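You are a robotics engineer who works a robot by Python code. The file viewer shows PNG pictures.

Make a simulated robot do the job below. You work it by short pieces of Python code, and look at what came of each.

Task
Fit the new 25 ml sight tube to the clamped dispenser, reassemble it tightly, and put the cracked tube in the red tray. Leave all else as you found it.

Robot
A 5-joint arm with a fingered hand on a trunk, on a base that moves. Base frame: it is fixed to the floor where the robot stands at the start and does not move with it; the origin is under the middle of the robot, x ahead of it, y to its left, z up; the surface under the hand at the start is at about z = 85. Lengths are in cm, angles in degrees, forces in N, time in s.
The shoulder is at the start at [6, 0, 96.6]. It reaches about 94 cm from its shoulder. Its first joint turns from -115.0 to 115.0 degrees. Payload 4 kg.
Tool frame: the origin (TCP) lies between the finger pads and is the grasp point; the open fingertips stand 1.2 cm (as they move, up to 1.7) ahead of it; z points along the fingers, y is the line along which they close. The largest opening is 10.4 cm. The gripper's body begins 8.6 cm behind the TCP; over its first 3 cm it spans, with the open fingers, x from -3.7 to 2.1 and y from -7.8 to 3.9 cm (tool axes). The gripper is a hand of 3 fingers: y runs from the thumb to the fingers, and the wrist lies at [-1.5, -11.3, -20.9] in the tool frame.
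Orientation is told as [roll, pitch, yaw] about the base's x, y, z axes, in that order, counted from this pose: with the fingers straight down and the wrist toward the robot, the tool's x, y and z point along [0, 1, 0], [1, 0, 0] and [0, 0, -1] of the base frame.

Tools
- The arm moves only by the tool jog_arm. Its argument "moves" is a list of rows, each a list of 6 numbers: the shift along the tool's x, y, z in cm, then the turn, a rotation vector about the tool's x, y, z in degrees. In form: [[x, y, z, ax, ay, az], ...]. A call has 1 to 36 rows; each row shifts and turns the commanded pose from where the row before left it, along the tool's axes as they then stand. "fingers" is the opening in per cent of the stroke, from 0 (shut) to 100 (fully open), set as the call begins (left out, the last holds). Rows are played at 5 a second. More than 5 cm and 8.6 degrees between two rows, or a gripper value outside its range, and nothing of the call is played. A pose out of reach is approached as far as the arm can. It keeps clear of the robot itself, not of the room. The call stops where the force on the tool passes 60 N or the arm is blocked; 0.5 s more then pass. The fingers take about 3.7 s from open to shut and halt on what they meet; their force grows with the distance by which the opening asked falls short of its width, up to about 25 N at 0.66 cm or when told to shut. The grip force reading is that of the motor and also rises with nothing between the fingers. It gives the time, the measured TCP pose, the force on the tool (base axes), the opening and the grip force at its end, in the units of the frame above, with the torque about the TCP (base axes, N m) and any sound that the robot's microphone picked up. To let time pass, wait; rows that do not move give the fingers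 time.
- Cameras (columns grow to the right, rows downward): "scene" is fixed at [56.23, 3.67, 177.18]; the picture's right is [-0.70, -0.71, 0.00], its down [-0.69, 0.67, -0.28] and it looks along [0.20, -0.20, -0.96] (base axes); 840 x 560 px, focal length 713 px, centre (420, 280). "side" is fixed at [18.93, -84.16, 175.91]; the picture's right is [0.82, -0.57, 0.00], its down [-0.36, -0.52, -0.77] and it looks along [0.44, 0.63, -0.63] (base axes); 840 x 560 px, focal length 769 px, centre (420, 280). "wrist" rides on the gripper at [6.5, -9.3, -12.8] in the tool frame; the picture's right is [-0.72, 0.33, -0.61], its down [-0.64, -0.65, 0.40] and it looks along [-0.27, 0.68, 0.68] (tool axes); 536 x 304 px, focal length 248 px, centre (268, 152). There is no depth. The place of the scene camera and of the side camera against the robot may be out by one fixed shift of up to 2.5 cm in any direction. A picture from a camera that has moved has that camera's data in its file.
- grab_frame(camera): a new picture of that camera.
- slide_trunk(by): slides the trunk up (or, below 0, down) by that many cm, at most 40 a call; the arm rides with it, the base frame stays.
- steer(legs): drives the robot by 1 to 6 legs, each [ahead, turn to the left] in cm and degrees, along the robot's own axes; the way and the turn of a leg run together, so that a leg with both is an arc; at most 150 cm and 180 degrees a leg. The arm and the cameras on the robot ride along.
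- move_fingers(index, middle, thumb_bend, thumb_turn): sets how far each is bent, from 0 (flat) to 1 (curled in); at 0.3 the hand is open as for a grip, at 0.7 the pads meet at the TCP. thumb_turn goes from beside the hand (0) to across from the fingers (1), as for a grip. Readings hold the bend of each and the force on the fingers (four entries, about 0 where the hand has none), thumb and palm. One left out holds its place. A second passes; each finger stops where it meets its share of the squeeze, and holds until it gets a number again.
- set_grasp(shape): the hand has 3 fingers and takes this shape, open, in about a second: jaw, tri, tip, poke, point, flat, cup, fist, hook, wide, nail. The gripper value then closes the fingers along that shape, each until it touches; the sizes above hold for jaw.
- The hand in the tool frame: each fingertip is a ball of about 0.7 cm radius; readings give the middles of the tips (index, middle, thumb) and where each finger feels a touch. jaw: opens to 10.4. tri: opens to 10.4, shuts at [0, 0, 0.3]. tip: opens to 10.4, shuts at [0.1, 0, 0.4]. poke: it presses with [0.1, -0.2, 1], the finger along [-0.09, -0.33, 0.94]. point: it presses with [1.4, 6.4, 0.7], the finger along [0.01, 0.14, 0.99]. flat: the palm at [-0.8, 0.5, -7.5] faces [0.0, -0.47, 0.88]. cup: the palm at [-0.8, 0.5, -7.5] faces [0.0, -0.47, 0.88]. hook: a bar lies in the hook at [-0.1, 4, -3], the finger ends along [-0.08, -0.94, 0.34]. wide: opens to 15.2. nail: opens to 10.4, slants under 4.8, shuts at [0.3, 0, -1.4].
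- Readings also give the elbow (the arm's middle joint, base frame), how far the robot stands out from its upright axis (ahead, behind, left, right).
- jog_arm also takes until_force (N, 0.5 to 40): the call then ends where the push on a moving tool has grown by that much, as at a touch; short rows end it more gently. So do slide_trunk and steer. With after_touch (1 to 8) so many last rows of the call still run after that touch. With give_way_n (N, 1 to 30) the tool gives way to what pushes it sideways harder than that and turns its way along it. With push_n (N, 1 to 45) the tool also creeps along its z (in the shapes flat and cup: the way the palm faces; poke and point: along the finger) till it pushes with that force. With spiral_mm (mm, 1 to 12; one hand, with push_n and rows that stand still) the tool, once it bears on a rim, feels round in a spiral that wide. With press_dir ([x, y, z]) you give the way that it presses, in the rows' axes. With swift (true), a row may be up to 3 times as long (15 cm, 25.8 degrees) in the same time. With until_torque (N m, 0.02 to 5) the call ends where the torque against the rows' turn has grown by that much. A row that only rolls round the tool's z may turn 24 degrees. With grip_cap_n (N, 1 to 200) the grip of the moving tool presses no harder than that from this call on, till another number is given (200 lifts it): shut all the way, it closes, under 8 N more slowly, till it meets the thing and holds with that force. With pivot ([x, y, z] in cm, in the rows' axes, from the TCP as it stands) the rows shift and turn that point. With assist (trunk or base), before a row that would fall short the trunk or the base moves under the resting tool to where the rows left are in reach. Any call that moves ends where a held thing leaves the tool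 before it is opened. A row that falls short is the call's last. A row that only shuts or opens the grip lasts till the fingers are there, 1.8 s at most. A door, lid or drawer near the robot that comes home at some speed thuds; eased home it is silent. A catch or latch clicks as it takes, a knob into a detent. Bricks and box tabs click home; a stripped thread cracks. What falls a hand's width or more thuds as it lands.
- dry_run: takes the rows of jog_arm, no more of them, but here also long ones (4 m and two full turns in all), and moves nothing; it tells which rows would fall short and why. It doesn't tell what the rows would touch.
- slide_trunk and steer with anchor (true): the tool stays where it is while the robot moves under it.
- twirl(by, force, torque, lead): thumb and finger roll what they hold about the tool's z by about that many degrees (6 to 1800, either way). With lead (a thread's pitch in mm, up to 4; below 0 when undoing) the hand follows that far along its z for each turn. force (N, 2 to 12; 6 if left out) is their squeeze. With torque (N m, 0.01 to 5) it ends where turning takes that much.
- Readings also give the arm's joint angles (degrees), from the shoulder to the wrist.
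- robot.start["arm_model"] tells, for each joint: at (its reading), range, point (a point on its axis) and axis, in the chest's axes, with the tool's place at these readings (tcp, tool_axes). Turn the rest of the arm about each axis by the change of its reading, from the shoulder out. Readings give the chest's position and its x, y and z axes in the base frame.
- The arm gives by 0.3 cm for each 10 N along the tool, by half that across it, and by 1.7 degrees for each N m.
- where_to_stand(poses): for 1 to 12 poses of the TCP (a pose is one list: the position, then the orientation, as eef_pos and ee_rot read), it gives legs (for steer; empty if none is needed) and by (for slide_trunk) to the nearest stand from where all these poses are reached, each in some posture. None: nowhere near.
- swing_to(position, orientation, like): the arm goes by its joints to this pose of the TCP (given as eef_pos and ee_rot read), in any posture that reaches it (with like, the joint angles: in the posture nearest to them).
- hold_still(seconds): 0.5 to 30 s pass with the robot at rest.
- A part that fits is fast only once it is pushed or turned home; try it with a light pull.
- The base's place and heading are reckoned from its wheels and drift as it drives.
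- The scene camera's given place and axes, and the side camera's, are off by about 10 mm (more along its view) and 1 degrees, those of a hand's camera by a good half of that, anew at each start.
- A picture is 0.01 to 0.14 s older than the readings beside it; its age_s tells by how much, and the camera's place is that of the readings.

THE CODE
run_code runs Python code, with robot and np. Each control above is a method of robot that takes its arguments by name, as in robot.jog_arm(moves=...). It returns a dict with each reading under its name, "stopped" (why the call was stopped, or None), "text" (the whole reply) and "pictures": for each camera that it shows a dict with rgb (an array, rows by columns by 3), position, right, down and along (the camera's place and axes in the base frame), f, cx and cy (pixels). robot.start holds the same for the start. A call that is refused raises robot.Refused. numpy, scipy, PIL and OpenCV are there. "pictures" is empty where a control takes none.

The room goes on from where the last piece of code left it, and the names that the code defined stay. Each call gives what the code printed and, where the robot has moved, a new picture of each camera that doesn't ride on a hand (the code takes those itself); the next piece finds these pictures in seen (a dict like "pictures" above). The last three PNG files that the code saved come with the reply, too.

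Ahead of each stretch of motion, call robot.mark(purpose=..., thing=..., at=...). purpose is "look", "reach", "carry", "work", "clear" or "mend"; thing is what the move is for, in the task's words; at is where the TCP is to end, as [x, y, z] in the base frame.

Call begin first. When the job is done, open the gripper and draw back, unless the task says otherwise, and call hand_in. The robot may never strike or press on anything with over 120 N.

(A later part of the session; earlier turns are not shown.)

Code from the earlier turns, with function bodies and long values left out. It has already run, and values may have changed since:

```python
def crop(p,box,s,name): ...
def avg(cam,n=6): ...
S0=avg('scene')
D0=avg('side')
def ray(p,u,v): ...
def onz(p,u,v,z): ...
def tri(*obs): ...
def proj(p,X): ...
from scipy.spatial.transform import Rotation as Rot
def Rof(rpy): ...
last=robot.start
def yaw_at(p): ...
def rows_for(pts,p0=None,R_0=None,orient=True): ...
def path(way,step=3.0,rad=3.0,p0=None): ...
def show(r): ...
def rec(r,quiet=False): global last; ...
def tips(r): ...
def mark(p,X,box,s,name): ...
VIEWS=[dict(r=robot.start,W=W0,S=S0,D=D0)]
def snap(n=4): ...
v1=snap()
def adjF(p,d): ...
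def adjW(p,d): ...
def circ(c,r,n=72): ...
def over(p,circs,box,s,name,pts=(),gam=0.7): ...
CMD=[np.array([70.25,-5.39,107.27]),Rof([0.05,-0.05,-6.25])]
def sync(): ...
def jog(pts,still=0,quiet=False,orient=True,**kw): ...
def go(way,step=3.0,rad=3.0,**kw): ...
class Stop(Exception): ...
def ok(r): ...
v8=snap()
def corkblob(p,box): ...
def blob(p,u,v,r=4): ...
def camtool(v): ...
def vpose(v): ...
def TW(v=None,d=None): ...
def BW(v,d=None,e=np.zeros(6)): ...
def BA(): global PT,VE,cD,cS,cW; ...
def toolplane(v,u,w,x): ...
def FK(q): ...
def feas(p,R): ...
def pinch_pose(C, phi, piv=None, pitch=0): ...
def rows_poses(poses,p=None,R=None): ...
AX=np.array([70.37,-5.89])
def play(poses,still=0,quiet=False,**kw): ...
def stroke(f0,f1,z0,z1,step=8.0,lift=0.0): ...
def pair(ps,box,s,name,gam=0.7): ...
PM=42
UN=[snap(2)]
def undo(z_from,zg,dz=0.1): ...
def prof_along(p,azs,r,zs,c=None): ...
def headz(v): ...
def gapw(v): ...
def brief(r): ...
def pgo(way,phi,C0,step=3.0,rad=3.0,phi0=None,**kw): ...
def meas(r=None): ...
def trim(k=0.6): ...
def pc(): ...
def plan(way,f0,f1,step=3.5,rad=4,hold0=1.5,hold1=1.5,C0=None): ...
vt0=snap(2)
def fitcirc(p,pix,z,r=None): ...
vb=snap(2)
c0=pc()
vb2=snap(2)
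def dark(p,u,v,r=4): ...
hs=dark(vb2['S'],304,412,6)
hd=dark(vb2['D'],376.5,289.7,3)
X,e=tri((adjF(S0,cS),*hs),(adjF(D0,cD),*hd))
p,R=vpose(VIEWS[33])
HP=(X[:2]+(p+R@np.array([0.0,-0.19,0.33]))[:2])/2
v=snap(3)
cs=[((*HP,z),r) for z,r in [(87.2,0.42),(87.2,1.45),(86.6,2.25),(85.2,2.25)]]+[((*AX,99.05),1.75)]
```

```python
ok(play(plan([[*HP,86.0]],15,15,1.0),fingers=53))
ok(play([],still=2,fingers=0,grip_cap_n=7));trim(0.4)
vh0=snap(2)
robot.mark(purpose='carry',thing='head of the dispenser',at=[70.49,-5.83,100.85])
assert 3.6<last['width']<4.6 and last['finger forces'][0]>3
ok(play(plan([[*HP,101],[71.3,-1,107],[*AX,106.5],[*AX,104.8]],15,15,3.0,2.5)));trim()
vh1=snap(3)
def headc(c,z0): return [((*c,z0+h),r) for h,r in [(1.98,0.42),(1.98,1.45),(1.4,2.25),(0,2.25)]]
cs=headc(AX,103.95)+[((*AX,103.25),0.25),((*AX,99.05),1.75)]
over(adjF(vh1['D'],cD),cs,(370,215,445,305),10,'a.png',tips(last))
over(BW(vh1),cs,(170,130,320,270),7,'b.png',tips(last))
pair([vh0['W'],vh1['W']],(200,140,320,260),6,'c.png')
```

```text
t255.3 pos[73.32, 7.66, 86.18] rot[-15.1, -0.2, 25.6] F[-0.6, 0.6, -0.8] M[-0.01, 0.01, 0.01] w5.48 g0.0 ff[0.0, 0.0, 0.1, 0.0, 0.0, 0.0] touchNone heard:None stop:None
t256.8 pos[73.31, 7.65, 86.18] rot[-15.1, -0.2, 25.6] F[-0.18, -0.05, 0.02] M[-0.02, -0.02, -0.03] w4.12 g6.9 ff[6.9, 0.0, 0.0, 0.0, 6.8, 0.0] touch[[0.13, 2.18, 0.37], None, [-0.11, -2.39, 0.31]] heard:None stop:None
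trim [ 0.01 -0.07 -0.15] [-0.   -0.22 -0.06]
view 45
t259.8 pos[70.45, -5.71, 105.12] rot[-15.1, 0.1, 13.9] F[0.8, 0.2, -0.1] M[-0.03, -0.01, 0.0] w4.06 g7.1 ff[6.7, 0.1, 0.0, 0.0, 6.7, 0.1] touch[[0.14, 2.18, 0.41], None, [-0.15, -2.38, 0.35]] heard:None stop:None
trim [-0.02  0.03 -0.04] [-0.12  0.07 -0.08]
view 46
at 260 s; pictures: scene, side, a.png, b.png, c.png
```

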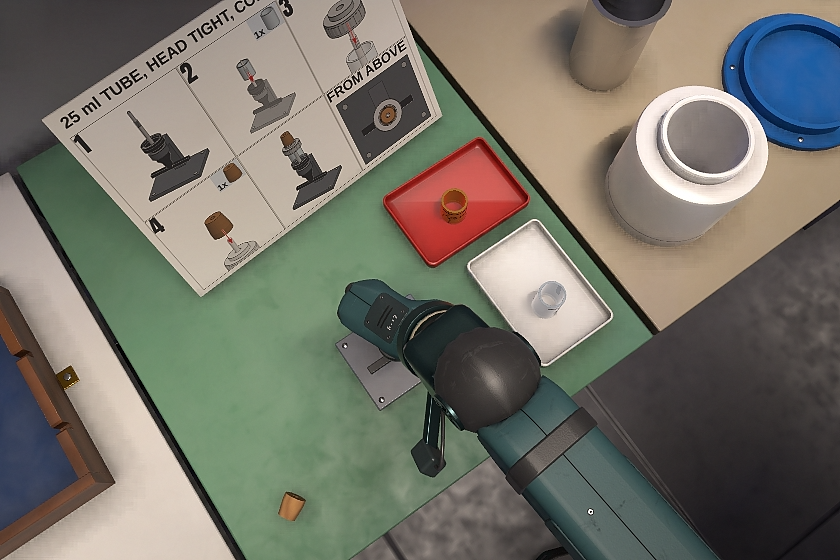

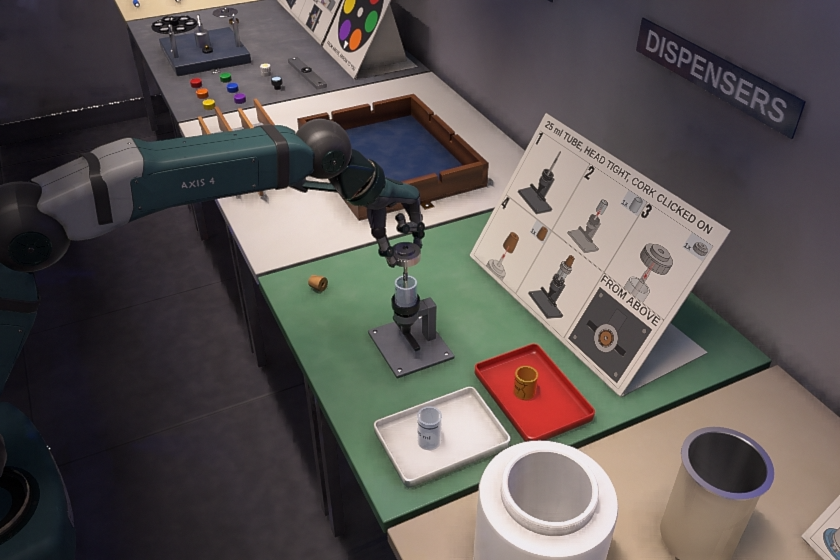

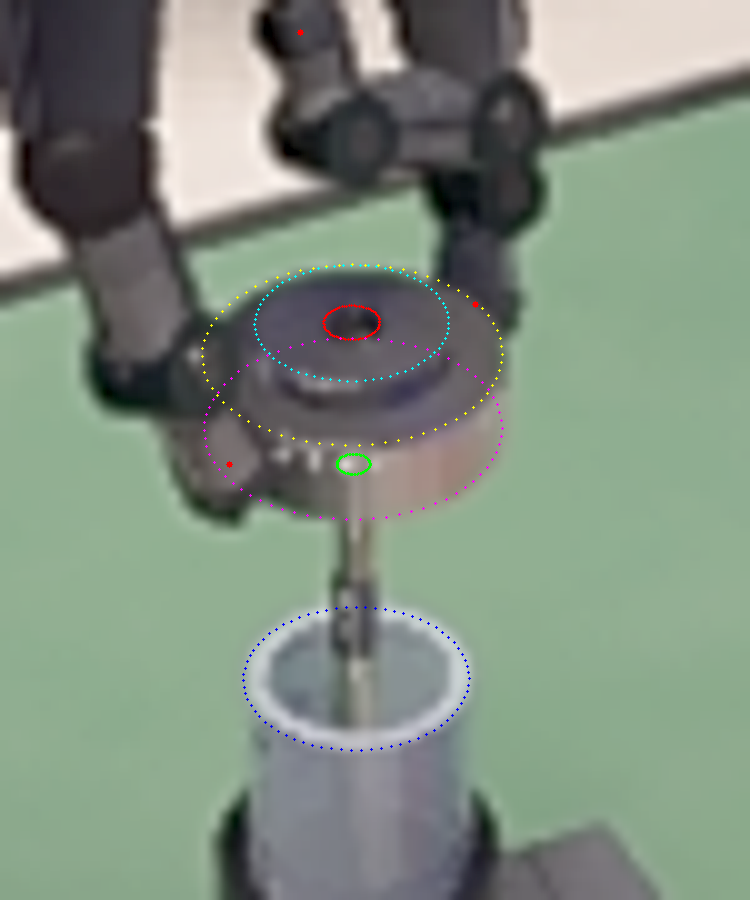

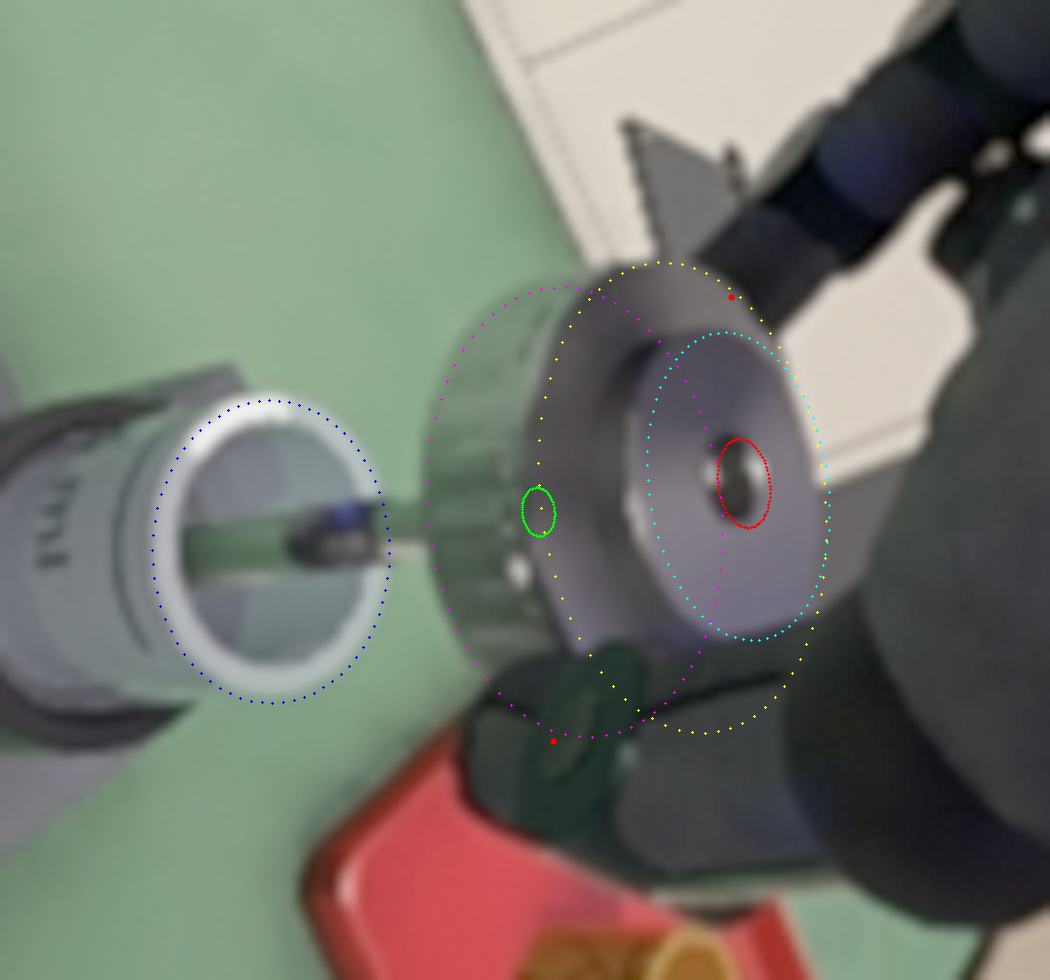

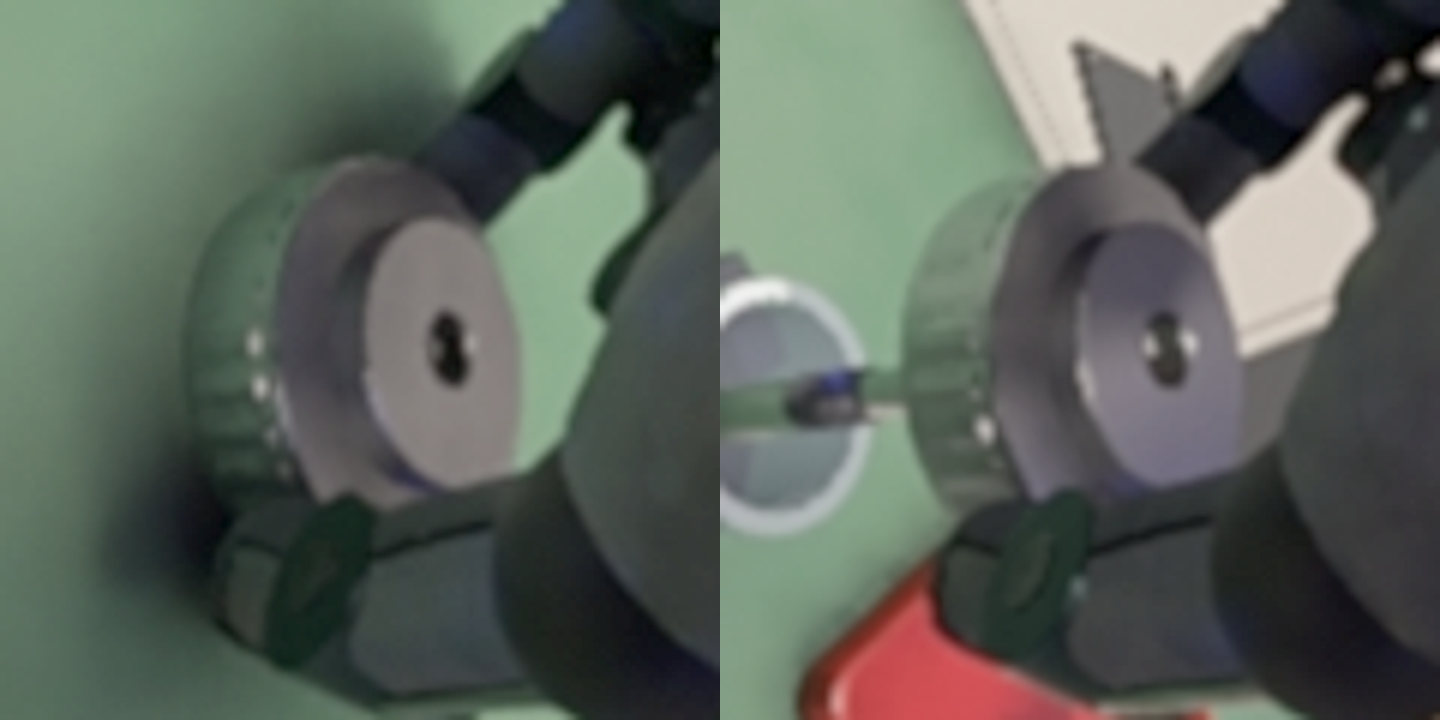

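```python
zs=[104.5,104.2,103.9,103.6,103.2,102.7,102.2,101.8,101.5,101.25,101.0,100.8,100.65,100.5,100.35,100.2]
play([pinch_pose([*AX,z],15) for z in zs],still=2,until_force=3.5)
vh2=snap(3)
cs=headc(AX,99.64)+[((*AX,103.25),0.25)]
over(adjF(vh2['D'],cD),cs,(370,235,445,325),10,'a.png',tips(last))
over(BW(vh2),cs,(180,130,330,270),7,'b.png',tips(last))
```

```text
t263.7 pos[70.59, -5.8, 100.88] rot[-15.2, 0.2, 13.9] F[-0.1, 1.1, -0.4] M[0.0, 0.06, -0.01] w4.06 g7.3 ff[6.4, 0.0, 0.0, 0.0, 7.4, 0.0] touch[[0.09, 2.04, 0.31], None, [0.01, -2.39, 0.24]] heard:None stop:stopped in row 17: the force on the tool changed by as much as was asked; the commanded pose now lies on the row's line, as far along as the tool got
view 47
at 264 s; pictures: scene, side, a.png, b.png
```

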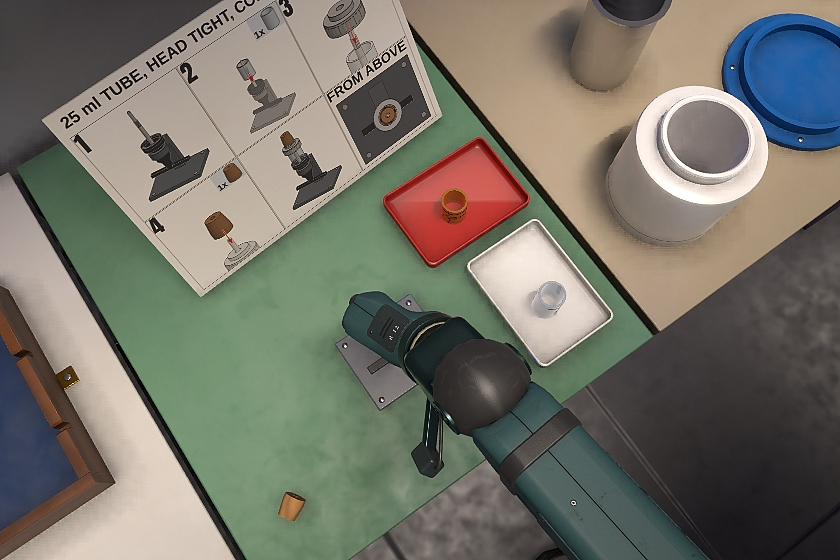

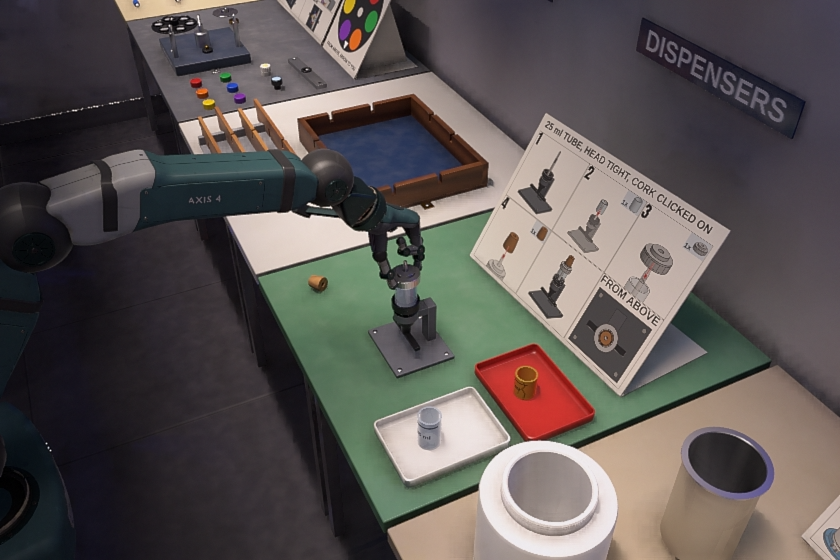

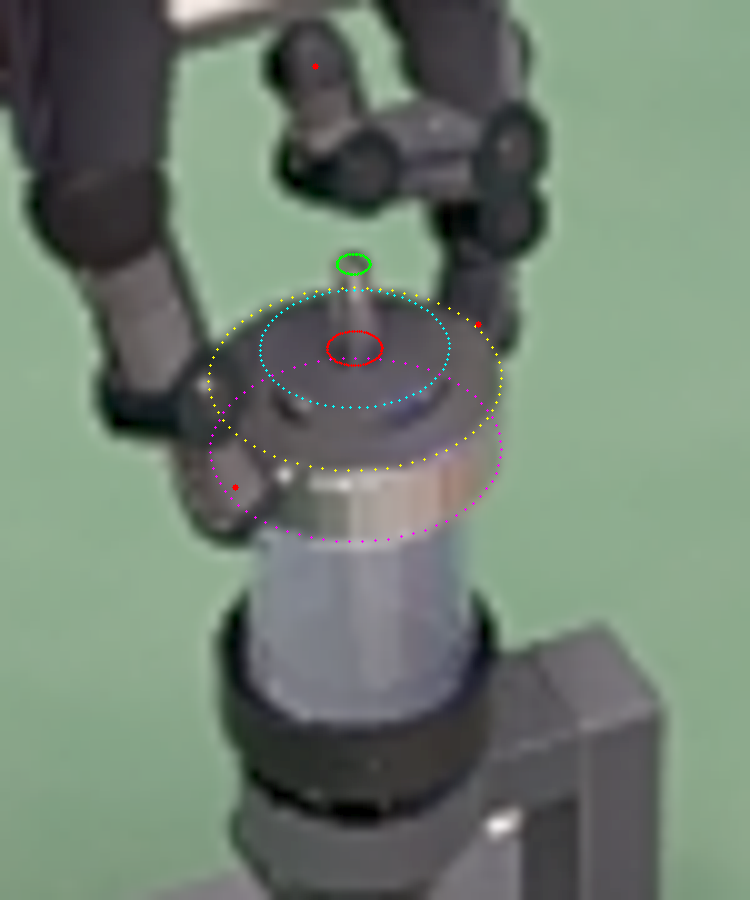

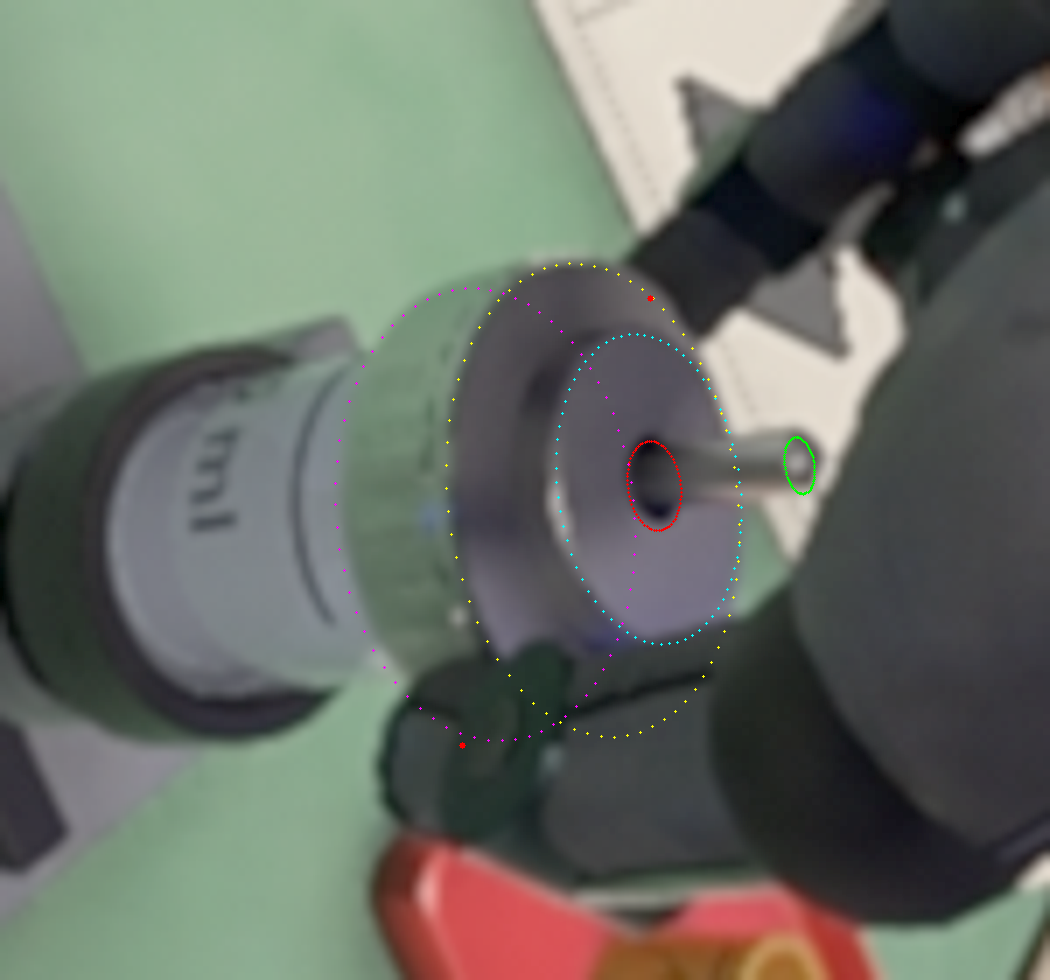

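```python
z0=meas()[0][2]-0.372;print(z0,vpose(vh2)[0])
q=pinch_pose([*AX,z0],15);CMD[:]=[q[0],q[1]]
robot.mark(purpose='work',thing='head of the dispenser',at=[70.45,-5.95,100.3])
ok(play([pinch_pose([*AX,z0-0.18],15)]+stroke(15,7,z0-0.2,z0-0.22,3.5),still=2,grip_cap_n=4))
vh3=snap(3)
cs=headc(AX,99.6)+[((*AX,103.25),0.25)]
over(adjF(vh3['D'],cD),cs,(370,235,445,325),10,'a.png',tips(last))
over(BW(vh3),cs,(180,130,330,270),7,'b.png',tips(last))
```

```text
100.48989404523029 [ 70.62531607  -5.87308464 100.9268881 ]
t265.1 pos[70.5, -6.04, 100.61] rot[-7.4, 0.0, 3.6] F[-2.12, -0.35, 2.26] M[-0.03, -0.01, 0.04] w3.97 g4.1 ff[2.9, 0.1, 0.0, 0.0, 5.1, 0.1] touch[[0.11, 2.06, 0.43], None, [-0.25, -2.37, 0.33]] heard:None stop:None
view 48
at 265 s; pictures: scene, side, a.png, b.png
```

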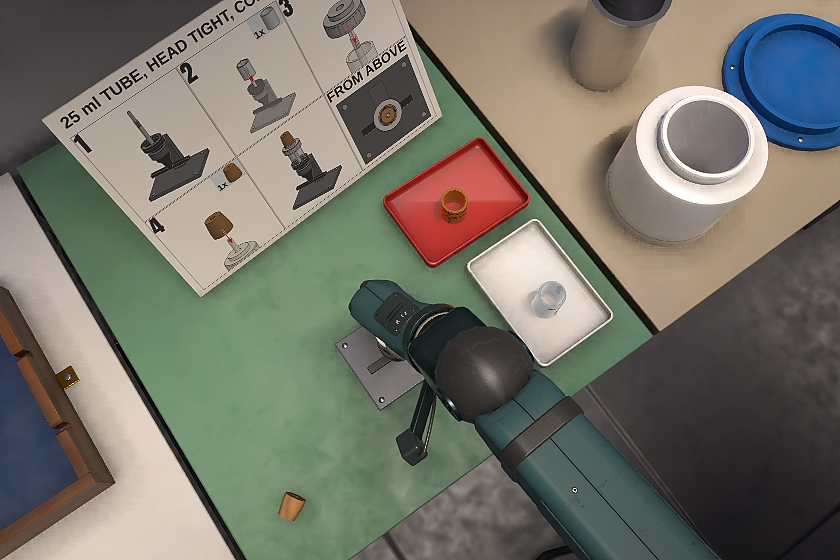

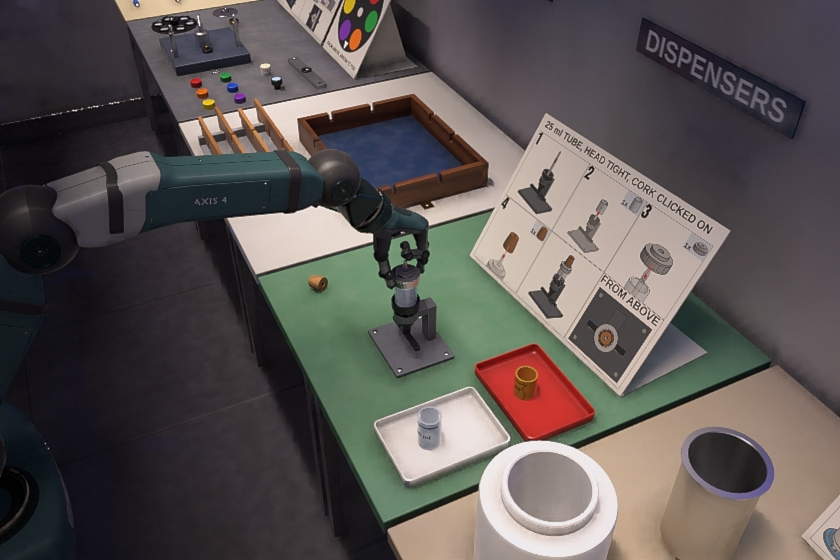

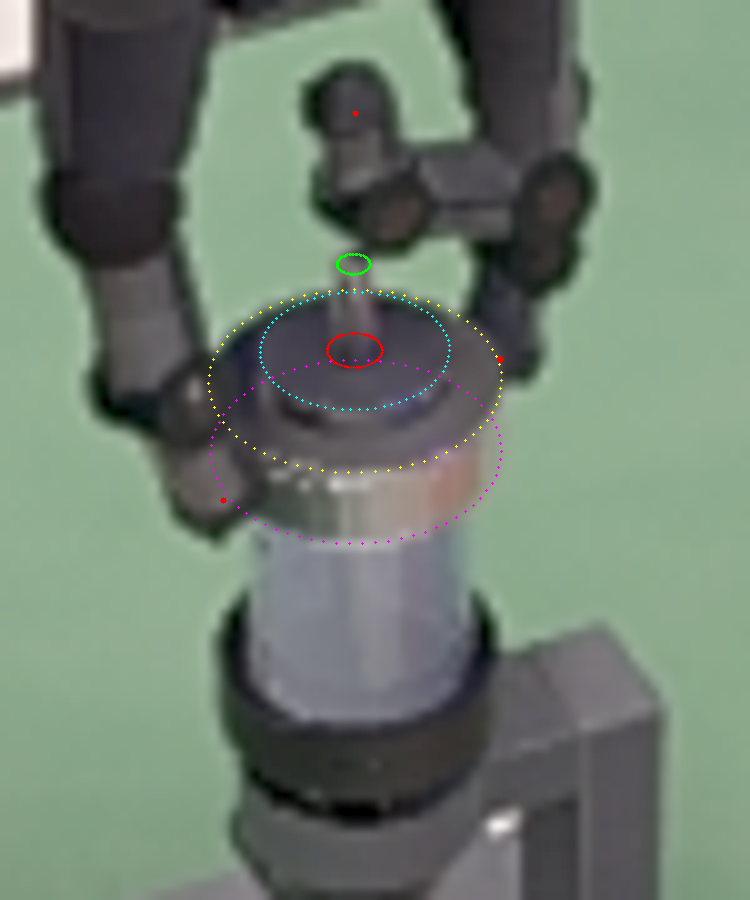

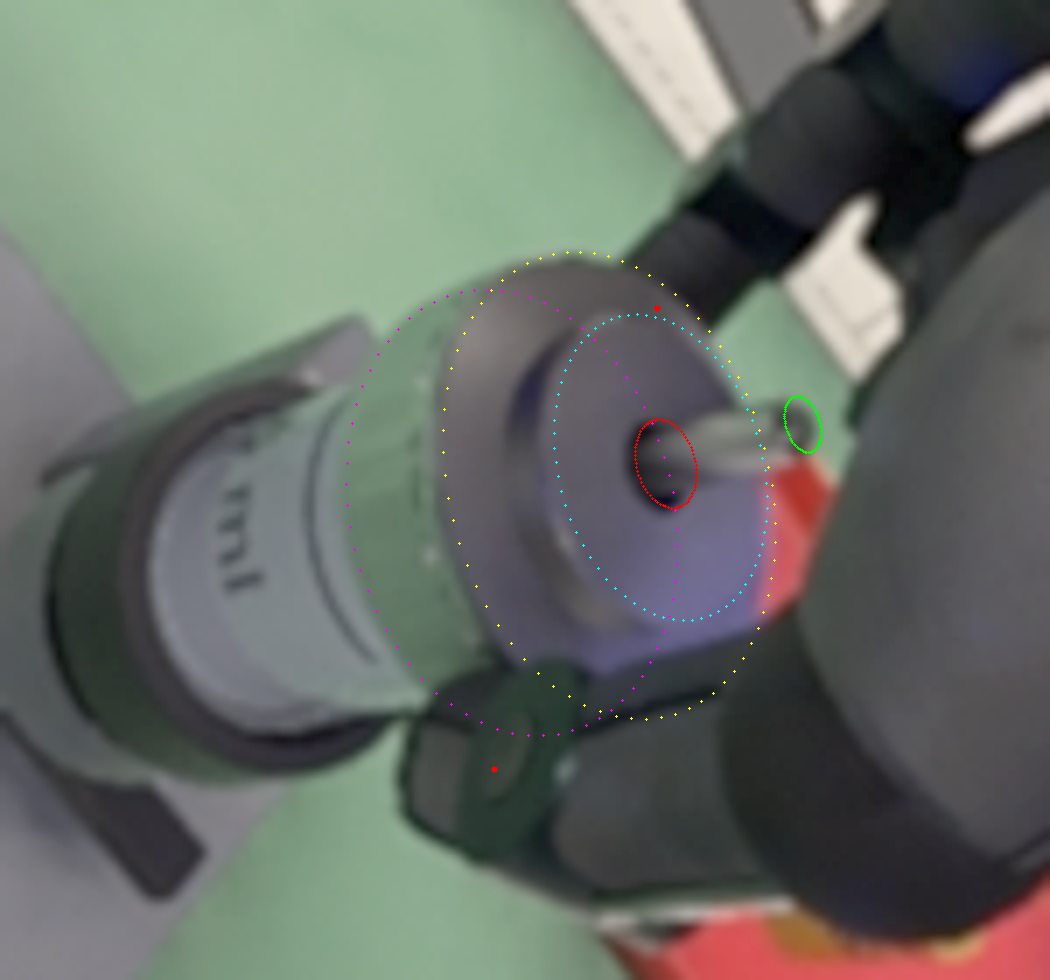

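```python
def headz2(v):
    zs=np.arange(99.9,101.8,0.01);a=prof_along(adjF(v['D'],cD),np.arange(78,108,3),2.25,zs);g=a[:,1]
    lo,hi=g[:15].mean(),g[-15:].mean();return round(float(zs[np.argmax(g>(lo+hi)/2)]),2)
print([headz2(u) for u in UN],headz2(v8),headz2(v1),headz2(vh2),headz2(vh3))
Z0=headz2(v8)-99.09
CMD[0]=CMD[0]+[0.07,0,0]
zc=z0-0.25
ok(play(stroke(7,-PM,z0-0.22,zc,7.0),still=2,until_torque=0.2))
DN=[]
def doup(z_from,zg,dz=-0.15,cap=6,step=8.4,tq=0.15):
    ok(play([],still=1,fingers=52,quiet=True))
    ok(play(stroke(-PM,PM,z_from,zg,8.4,lift=0.7),quiet=True))
    p,R=meas();CMD[0]=CMD[0]+0.35*(p-CMD[0]);CMD[1]=Rot.from_rotvec(0.3*Rot.from_matrix(R@CMD[1].T).as_rotvec()).as_matrix()@CMD[1]
    ok(play([],still=1,fingers=0,grip_cap_n=max(8,cap),quiet=True))
    DN.append(snap(2));h=headz2(DN[-1])-Z0;print('before stroke',len(DN)+1,'head bottom',round(h,2),'pinch',pc().round(2))
    zg=pc()[2]
    play(stroke(PM,-PM,zg,zg+dz,step),still=2,grip_cap_n=cap,until_torque=tq)
    return zg+dz,h
hz=99.62
for k in range(2):
    zc,hz=doup(zc,hz-0.03+0.88)
    if last['stopped']:break
pair([u['W'] for u in DN[-2:]],(200,110,330,260),5,'b.png');pair([u['D'] for u in DN[-2:]],(380,255,430,310),12,'a.png')
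```

```text
[100.54, 100.56, 100.6, 100.61, 100.67, 100.69, 100.73, 100.75, 100.78, 100.8, 100.83, 100.88, 100.9, 100.94, 100.96, 100.99, 101.01, 101.07] 100.5 100.57 100.99 100.98
t267.8 pos[70.13, -6.26, 100.49] rot[42.0, -0.3, -50.4] F[-0.88, 0.64, 0.98] M[0.0, -0.03, 0.04] w3.93 g3.7 ff[3.3, 0.1, 0.0, 0.0, 4.1, 0.1] touch[[-0.03, 2.1, 0.44], None, [0.12, -2.36, 0.35]] heard:None stop:None
view 49
before stroke 2 head bottom 99.59 pinch [ 70.37  -5.92 100.47]
t277.3 pos[70.21, -6.16, 100.67] rot[41.7, 0.2, -50.3] F[-1.23, 1.03, 0.49] M[-0.03, 0.0, 0.02] w3.86 g5.8 ff[5.7, 0.0, 0.0, 0.1, 5.8, 0.1] touch[[-0.04, 2.1, 0.38], None, [0.04, -2.28, 0.45]] heard:None stop:None
view 50
before stroke 3 head bottom 99.55 pinch [ 70.37  -5.93 100.44]
t287.1 pos[70.29, -6.21, 100.6] rot[42.0, -0.3, -50.3] F[0.47, -0.2, 1.6] M[0.0, 0.02, 0.04] w3.72 g6.0 ff[6.3, 0.0, 0.0, 0.1, 6.2, 0.0] touch[[0.03, 2.07, 0.38], None, [0.12, -2.37, 0.36]] heard:None stop:None
at 287 s; pictures: scene, side, b.png, a.png
```

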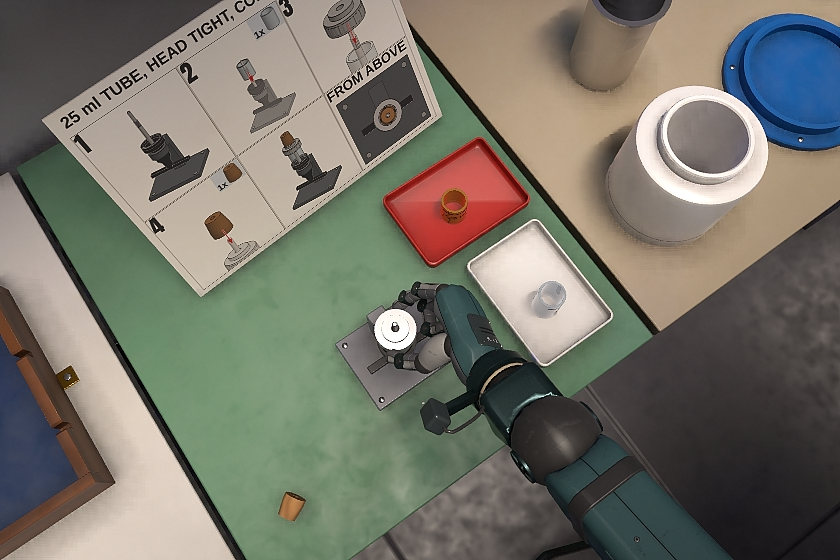

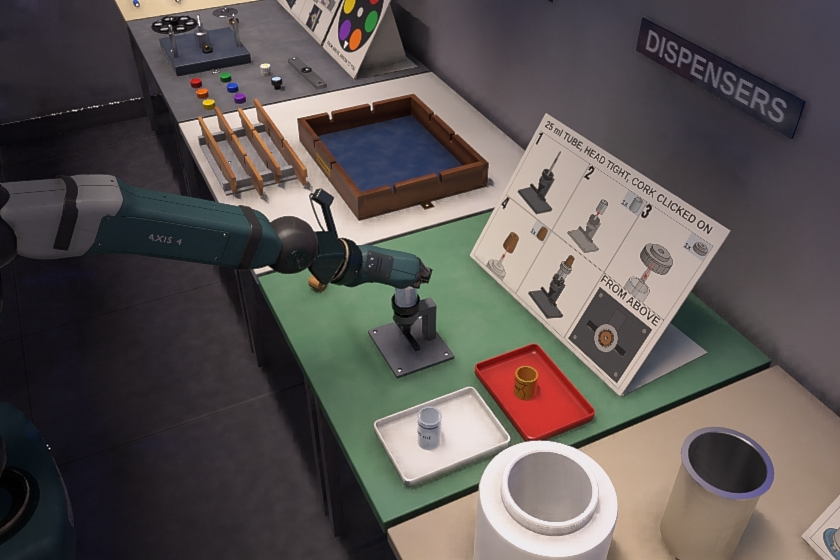

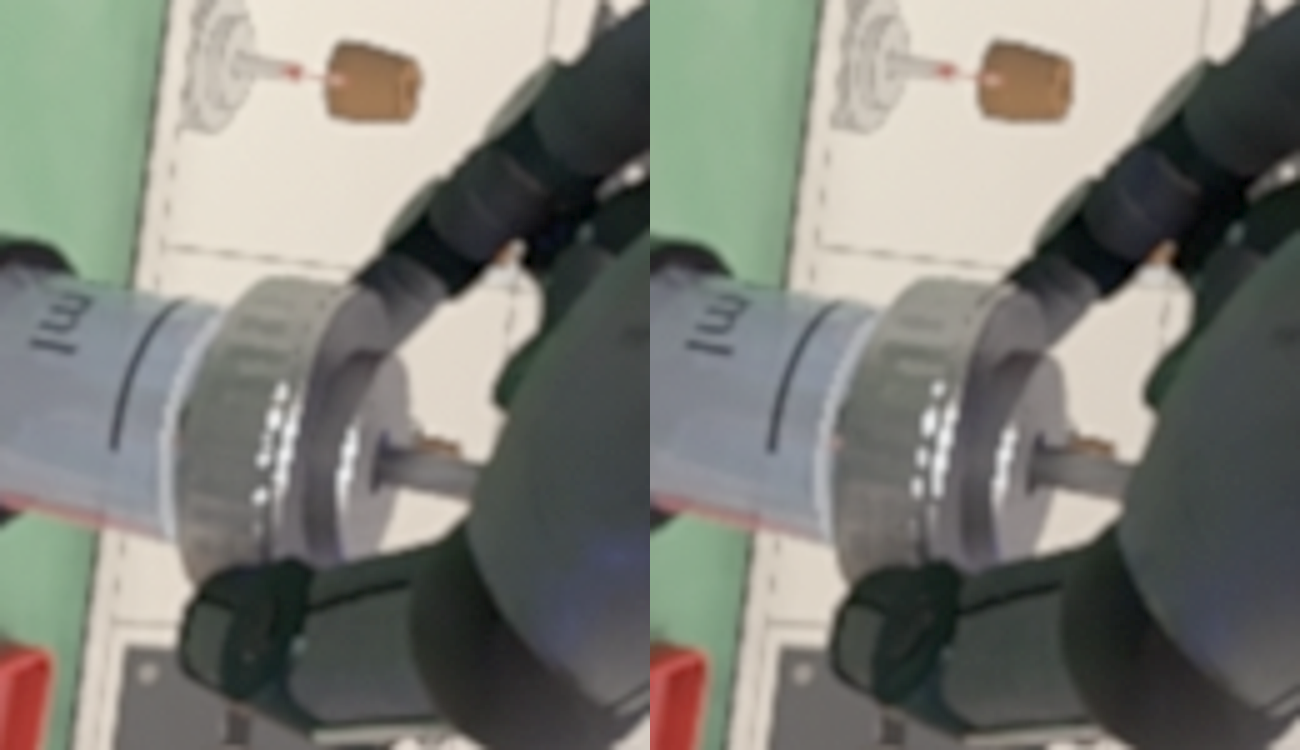

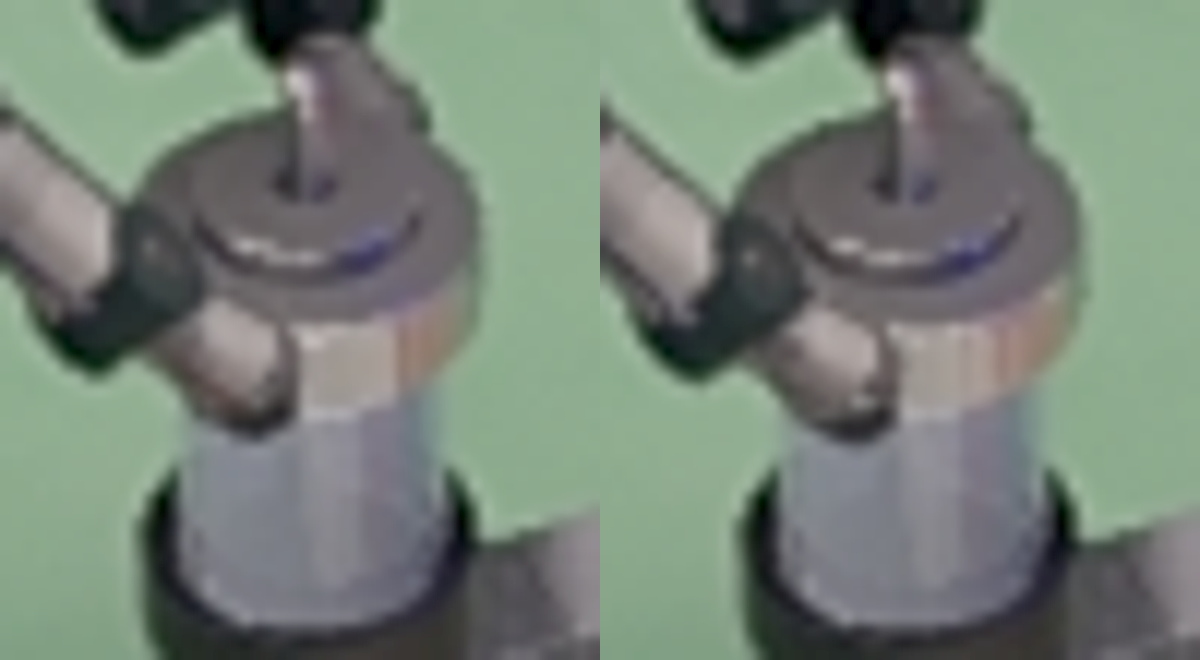

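```python
for k in range(7):
    zc,hz=doup(zc,hz-0.03+0.9,dz=-0.1)
    if last['stopped'] or last.get('heard') or abs(last['moment'][2])>0.12:break
pair([u['W'] for u in DN[-2:]],(200,110,330,260),5,'b.png')
```

```text
view 51
before stroke 4 head bottom 99.53 pinch [ 70.36  -5.93 100.39]
t296.7 pos[70.31, -6.2, 100.5] rot[42.1, -0.3, -50.3] F[-0.65, 0.4, 0.4] M[-0.03, 0.01, 0.02] w3.72 g5.8 ff[6.3, 0.1, 0.0, 0.1, 6.3, 0.1] touch[[-0.12, 2.12, 0.39], None, [0.02, -2.44, 0.37]] heard:None stop:None
view 52
before stroke 5 head bottom 99.5 pinch [ 70.37  -5.91 100.4 ]
t306.4 pos[70.34, -6.05, 100.58] rot[42.2, -0.2, -50.6] F[0.38, -1.16, 0.16] M[-0.07, 0.03, 0.0] w4.05 g6.2 ff[6.3, 0.0, 0.1, 0.0, 5.8, 0.0] touch[[0.03, 2.1, 0.25], None, [0.2, -2.47, 0.37]] heard:None stop:None
view 53
before stroke 6 head bottom 99.47 pinch [ 70.41  -5.91 100.35]
t316.0 pos[70.26, -6.21, 100.62] rot[42.2, -0.3, -50.4] F[0.43, -1.01, 0.7] M[-0.04, 0.01, 0.02] w4.03 g5.7 ff[6.4, 0.0, 0.0, 0.0, 5.4, 0.0] touch[[-0.13, 2.08, 0.26], None, [0.09, -2.36, 0.45]] heard:None stop:None
view 54
before stroke 7 head bottom 99.45 pinch [ 70.41  -5.91 100.39]
t326.1 pos[70.23, -6.3, 100.52] rot[42.0, 0.0, -50.5] F[1.14, -0.64, 1.65] M[-0.01, 0.02, 0.01] w3.94 g6.3 ff[6.1, 0.0, 0.0, 0.0, 5.5, 0.1] touch[[-0.02, 2.11, 0.35], None, [0.07, -2.38, 0.46]] heard:None stop:None
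view 55
before stroke 8 head bottom 99.4 pinch [ 70.38  -5.9  100.28]
t336.7 pos[70.25, -6.31, 100.47] rot[42.0, -0.1, -50.4] F[1.0, -0.19, 1.82] M[-0.04, 0.0, 0.0] w3.9 g5.5 ff[5.9, 0.0, 0.0, 0.0, 5.7, 0.0] touch[[0.02, 2.02, 0.45], None, [0.13, -2.45, 0.41]] heard:None stop:None
view 56
before stroke 9 head bottom 99.38 pinch [ 70.38  -5.93 100.24]
t346.1 pos[70.31, -6.27, 100.48] rot[41.9, -0.5, -50.3] F[0.02, 0.39, 0.75] M[-0.04, -0.01, 0.01] w3.81 g5.9 ff[5.5, 0.1, 0.0, 0.1, 5.6, 0.0] touch[[-0.06, 2.14, 0.42], None, [0.11, -2.43, 0.39]] heard:None stop:None
view 57
before stroke 10 head bottom 99.35 pinch [ 70.38  -5.89 100.22]
t355.7 pos[70.31, -6.25, 100.34] rot[41.9, 0.1, -50.5] F[-0.51, 0.74, 0.69] M[-0.05, -0.02, 0.04] w3.85 g6.2 ff[5.0, 0.0, 0.0, 0.0, 5.2, 0.1] touch[[-0.03, 2.06, 0.45], None, [0.1, -2.43, 0.38]] heard:None stop:None
at 356 s; pictures: scene, side, b.png
```

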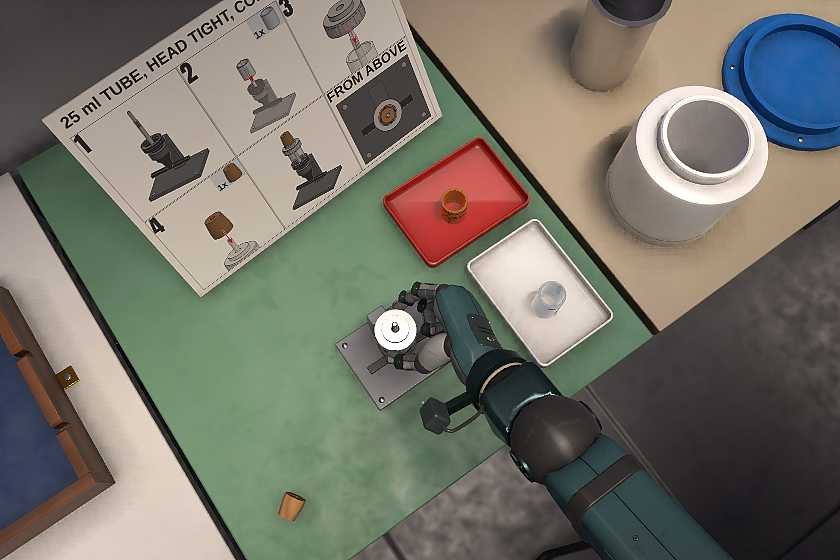

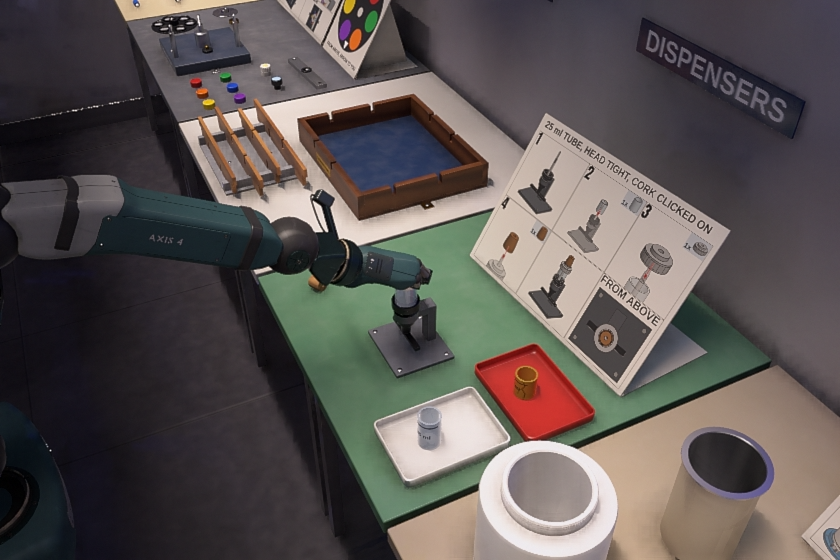

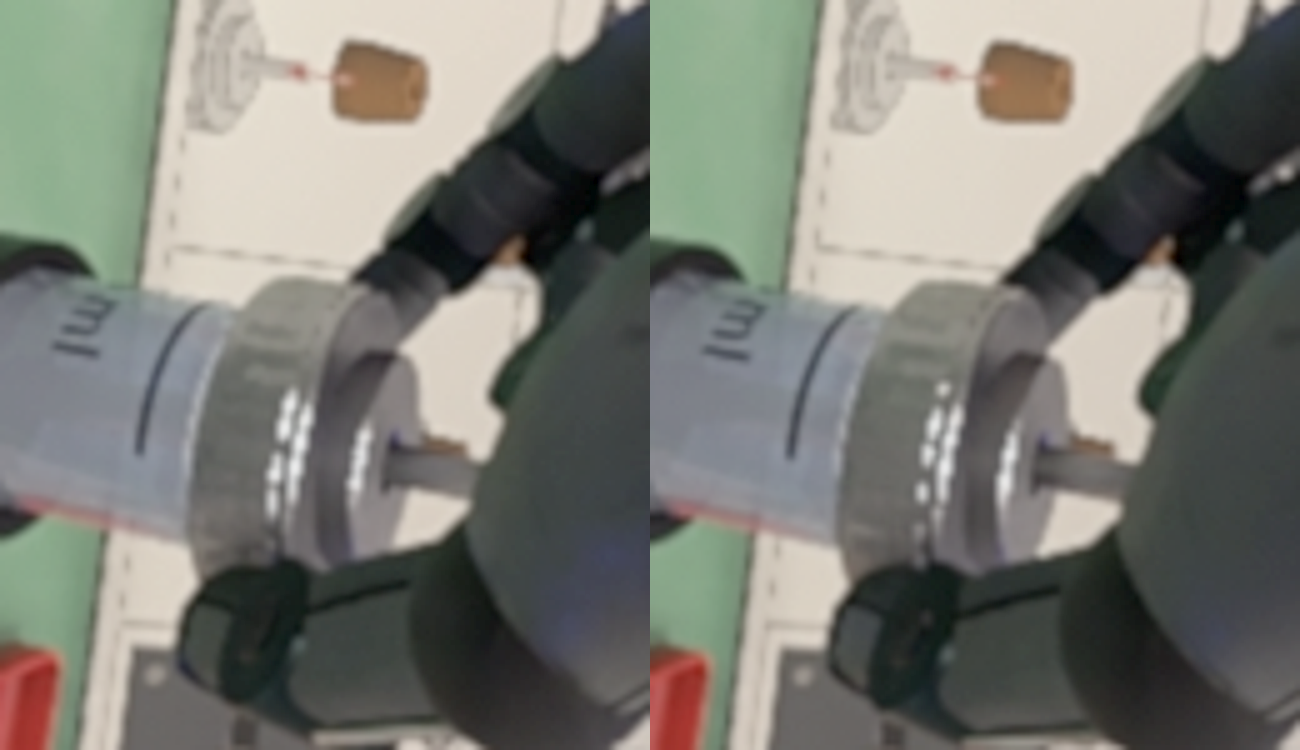

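```python
for k in range(7):
    zc,hz=doup(zc,hz-0.03+0.92,dz=-0.07)
    if last['stopped'] or last.get('heard') or abs(last['moment'][2])>0.1:break
pair([u['W'] for u in DN[-2:]],(200,110,330,260),5,'b.png')
```

```text
view 58
before stroke 11 head bottom 99.32 pinch [ 70.37  -5.93 100.23]
t365.5 pos[70.33, -6.23, 100.37] rot[42.0, -0.1, -50.7] F[-0.43, -0.62, 0.53] M[-0.03, 0.0, 0.0] w3.8 g5.7 ff[5.8, 0.0, 0.1, 0.0, 5.9, 0.0] touch[[-0.03, 2.1, 0.44], None, [0.09, -2.39, 0.34]] heard:None stop:None
view 59
before stroke 12 head bottom 99.28 pinch [ 70.36  -5.94 100.22]
t375.4 pos[70.28, -6.16, 100.46] rot[42.1, -0.2, -50.4] F[0.49, -0.62, -0.21] M[-0.06, -0.04, 0.06] w3.97 g5.8 ff[5.4, 0.0, 0.0, 0.0, 5.0, 0.0] touch[[-0.04, 2.17, 0.32], None, [0.15, -2.42, 0.43]] heard:None stop:None
view 60
before stroke 13 head bottom 99.26 pinch [ 70.36  -5.88 100.13]
t385.0 pos[70.31, -6.12, 100.4] rot[42.4, -0.3, -50.5] F[1.68, -0.49, 0.71] M[-0.04, -0.02, 0.06] w3.98 g6.0 ff[6.2, 0.0, 0.1, 0.1, 4.8, 0.0] touch[[0.04, 2.16, 0.28], None, [0.08, -2.38, 0.41]] heard:None stop:None
view 61
before stroke 14 head bottom 99.21 pinch [ 70.36  -5.91 100.13]
t394.5 pos[70.36, -6.2, 100.56] rot[42.1, -0.2, -50.5] F[-0.51, 0.17, 0.47] M[0.0, 0.05, 0.03] w3.93 g6.0 ff[4.9, 0.0, 0.1, 0.0, 6.4, 0.1] touch[[0.18, 2.1, 0.36], None, [0.11, -2.42, 0.28]] heard:None stop:None
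view 62
before stroke 15 head bottom 99.19 pinch [ 70.38  -5.88 100.09]
t404.2 pos[70.3, -6.16, 100.39] rot[41.9, 0.2, -50.5] F[1.71, -0.74, 0.71] M[-0.01, 0.01, 0.01] w3.76 g6.0 ff[6.9, 0.0, 0.0, 0.0, 5.1, 0.0] touch[[0.04, 2.17, 0.36], None, [0.03, -2.33, 0.35]] heard:None stop:None
view 63
before stroke 16 head bottom 99.15 pinch [ 70.37  -5.91 100.09]
t413.8 pos[70.39, -6.24, 100.37] rot[42.1, -0.2, -50.2] F[0.4, -0.04, 1.26] M[-0.01, 0.02, 0.04] w3.91 g5.1 ff[6.0, 0.0, 0.0, 0.0, 5.9, 0.0] touch[[-0.02, 2.11, 0.44], None, [0.03, -2.4, 0.38]] heard:None stop:None
view 64
before stroke 17 head bottom 99.14 pinch [ 70.36  -5.89 100.05]
t424.4 pos[70.22, -6.2, 100.37] rot[42.3, -0.1, -50.4] F[3.13, -0.68, 0.45] M[0.0, 0.01, 0.15] w4.18 g6.1 ff[7.5, 0.0, 0.0, 0.0, 4.7, 0.0] touch[[0.02, 2.17, 0.31], None, [-0.03, -2.32, 0.27]] heard:None stop:None
at 424 s; pictures: scene, side, b.png
```

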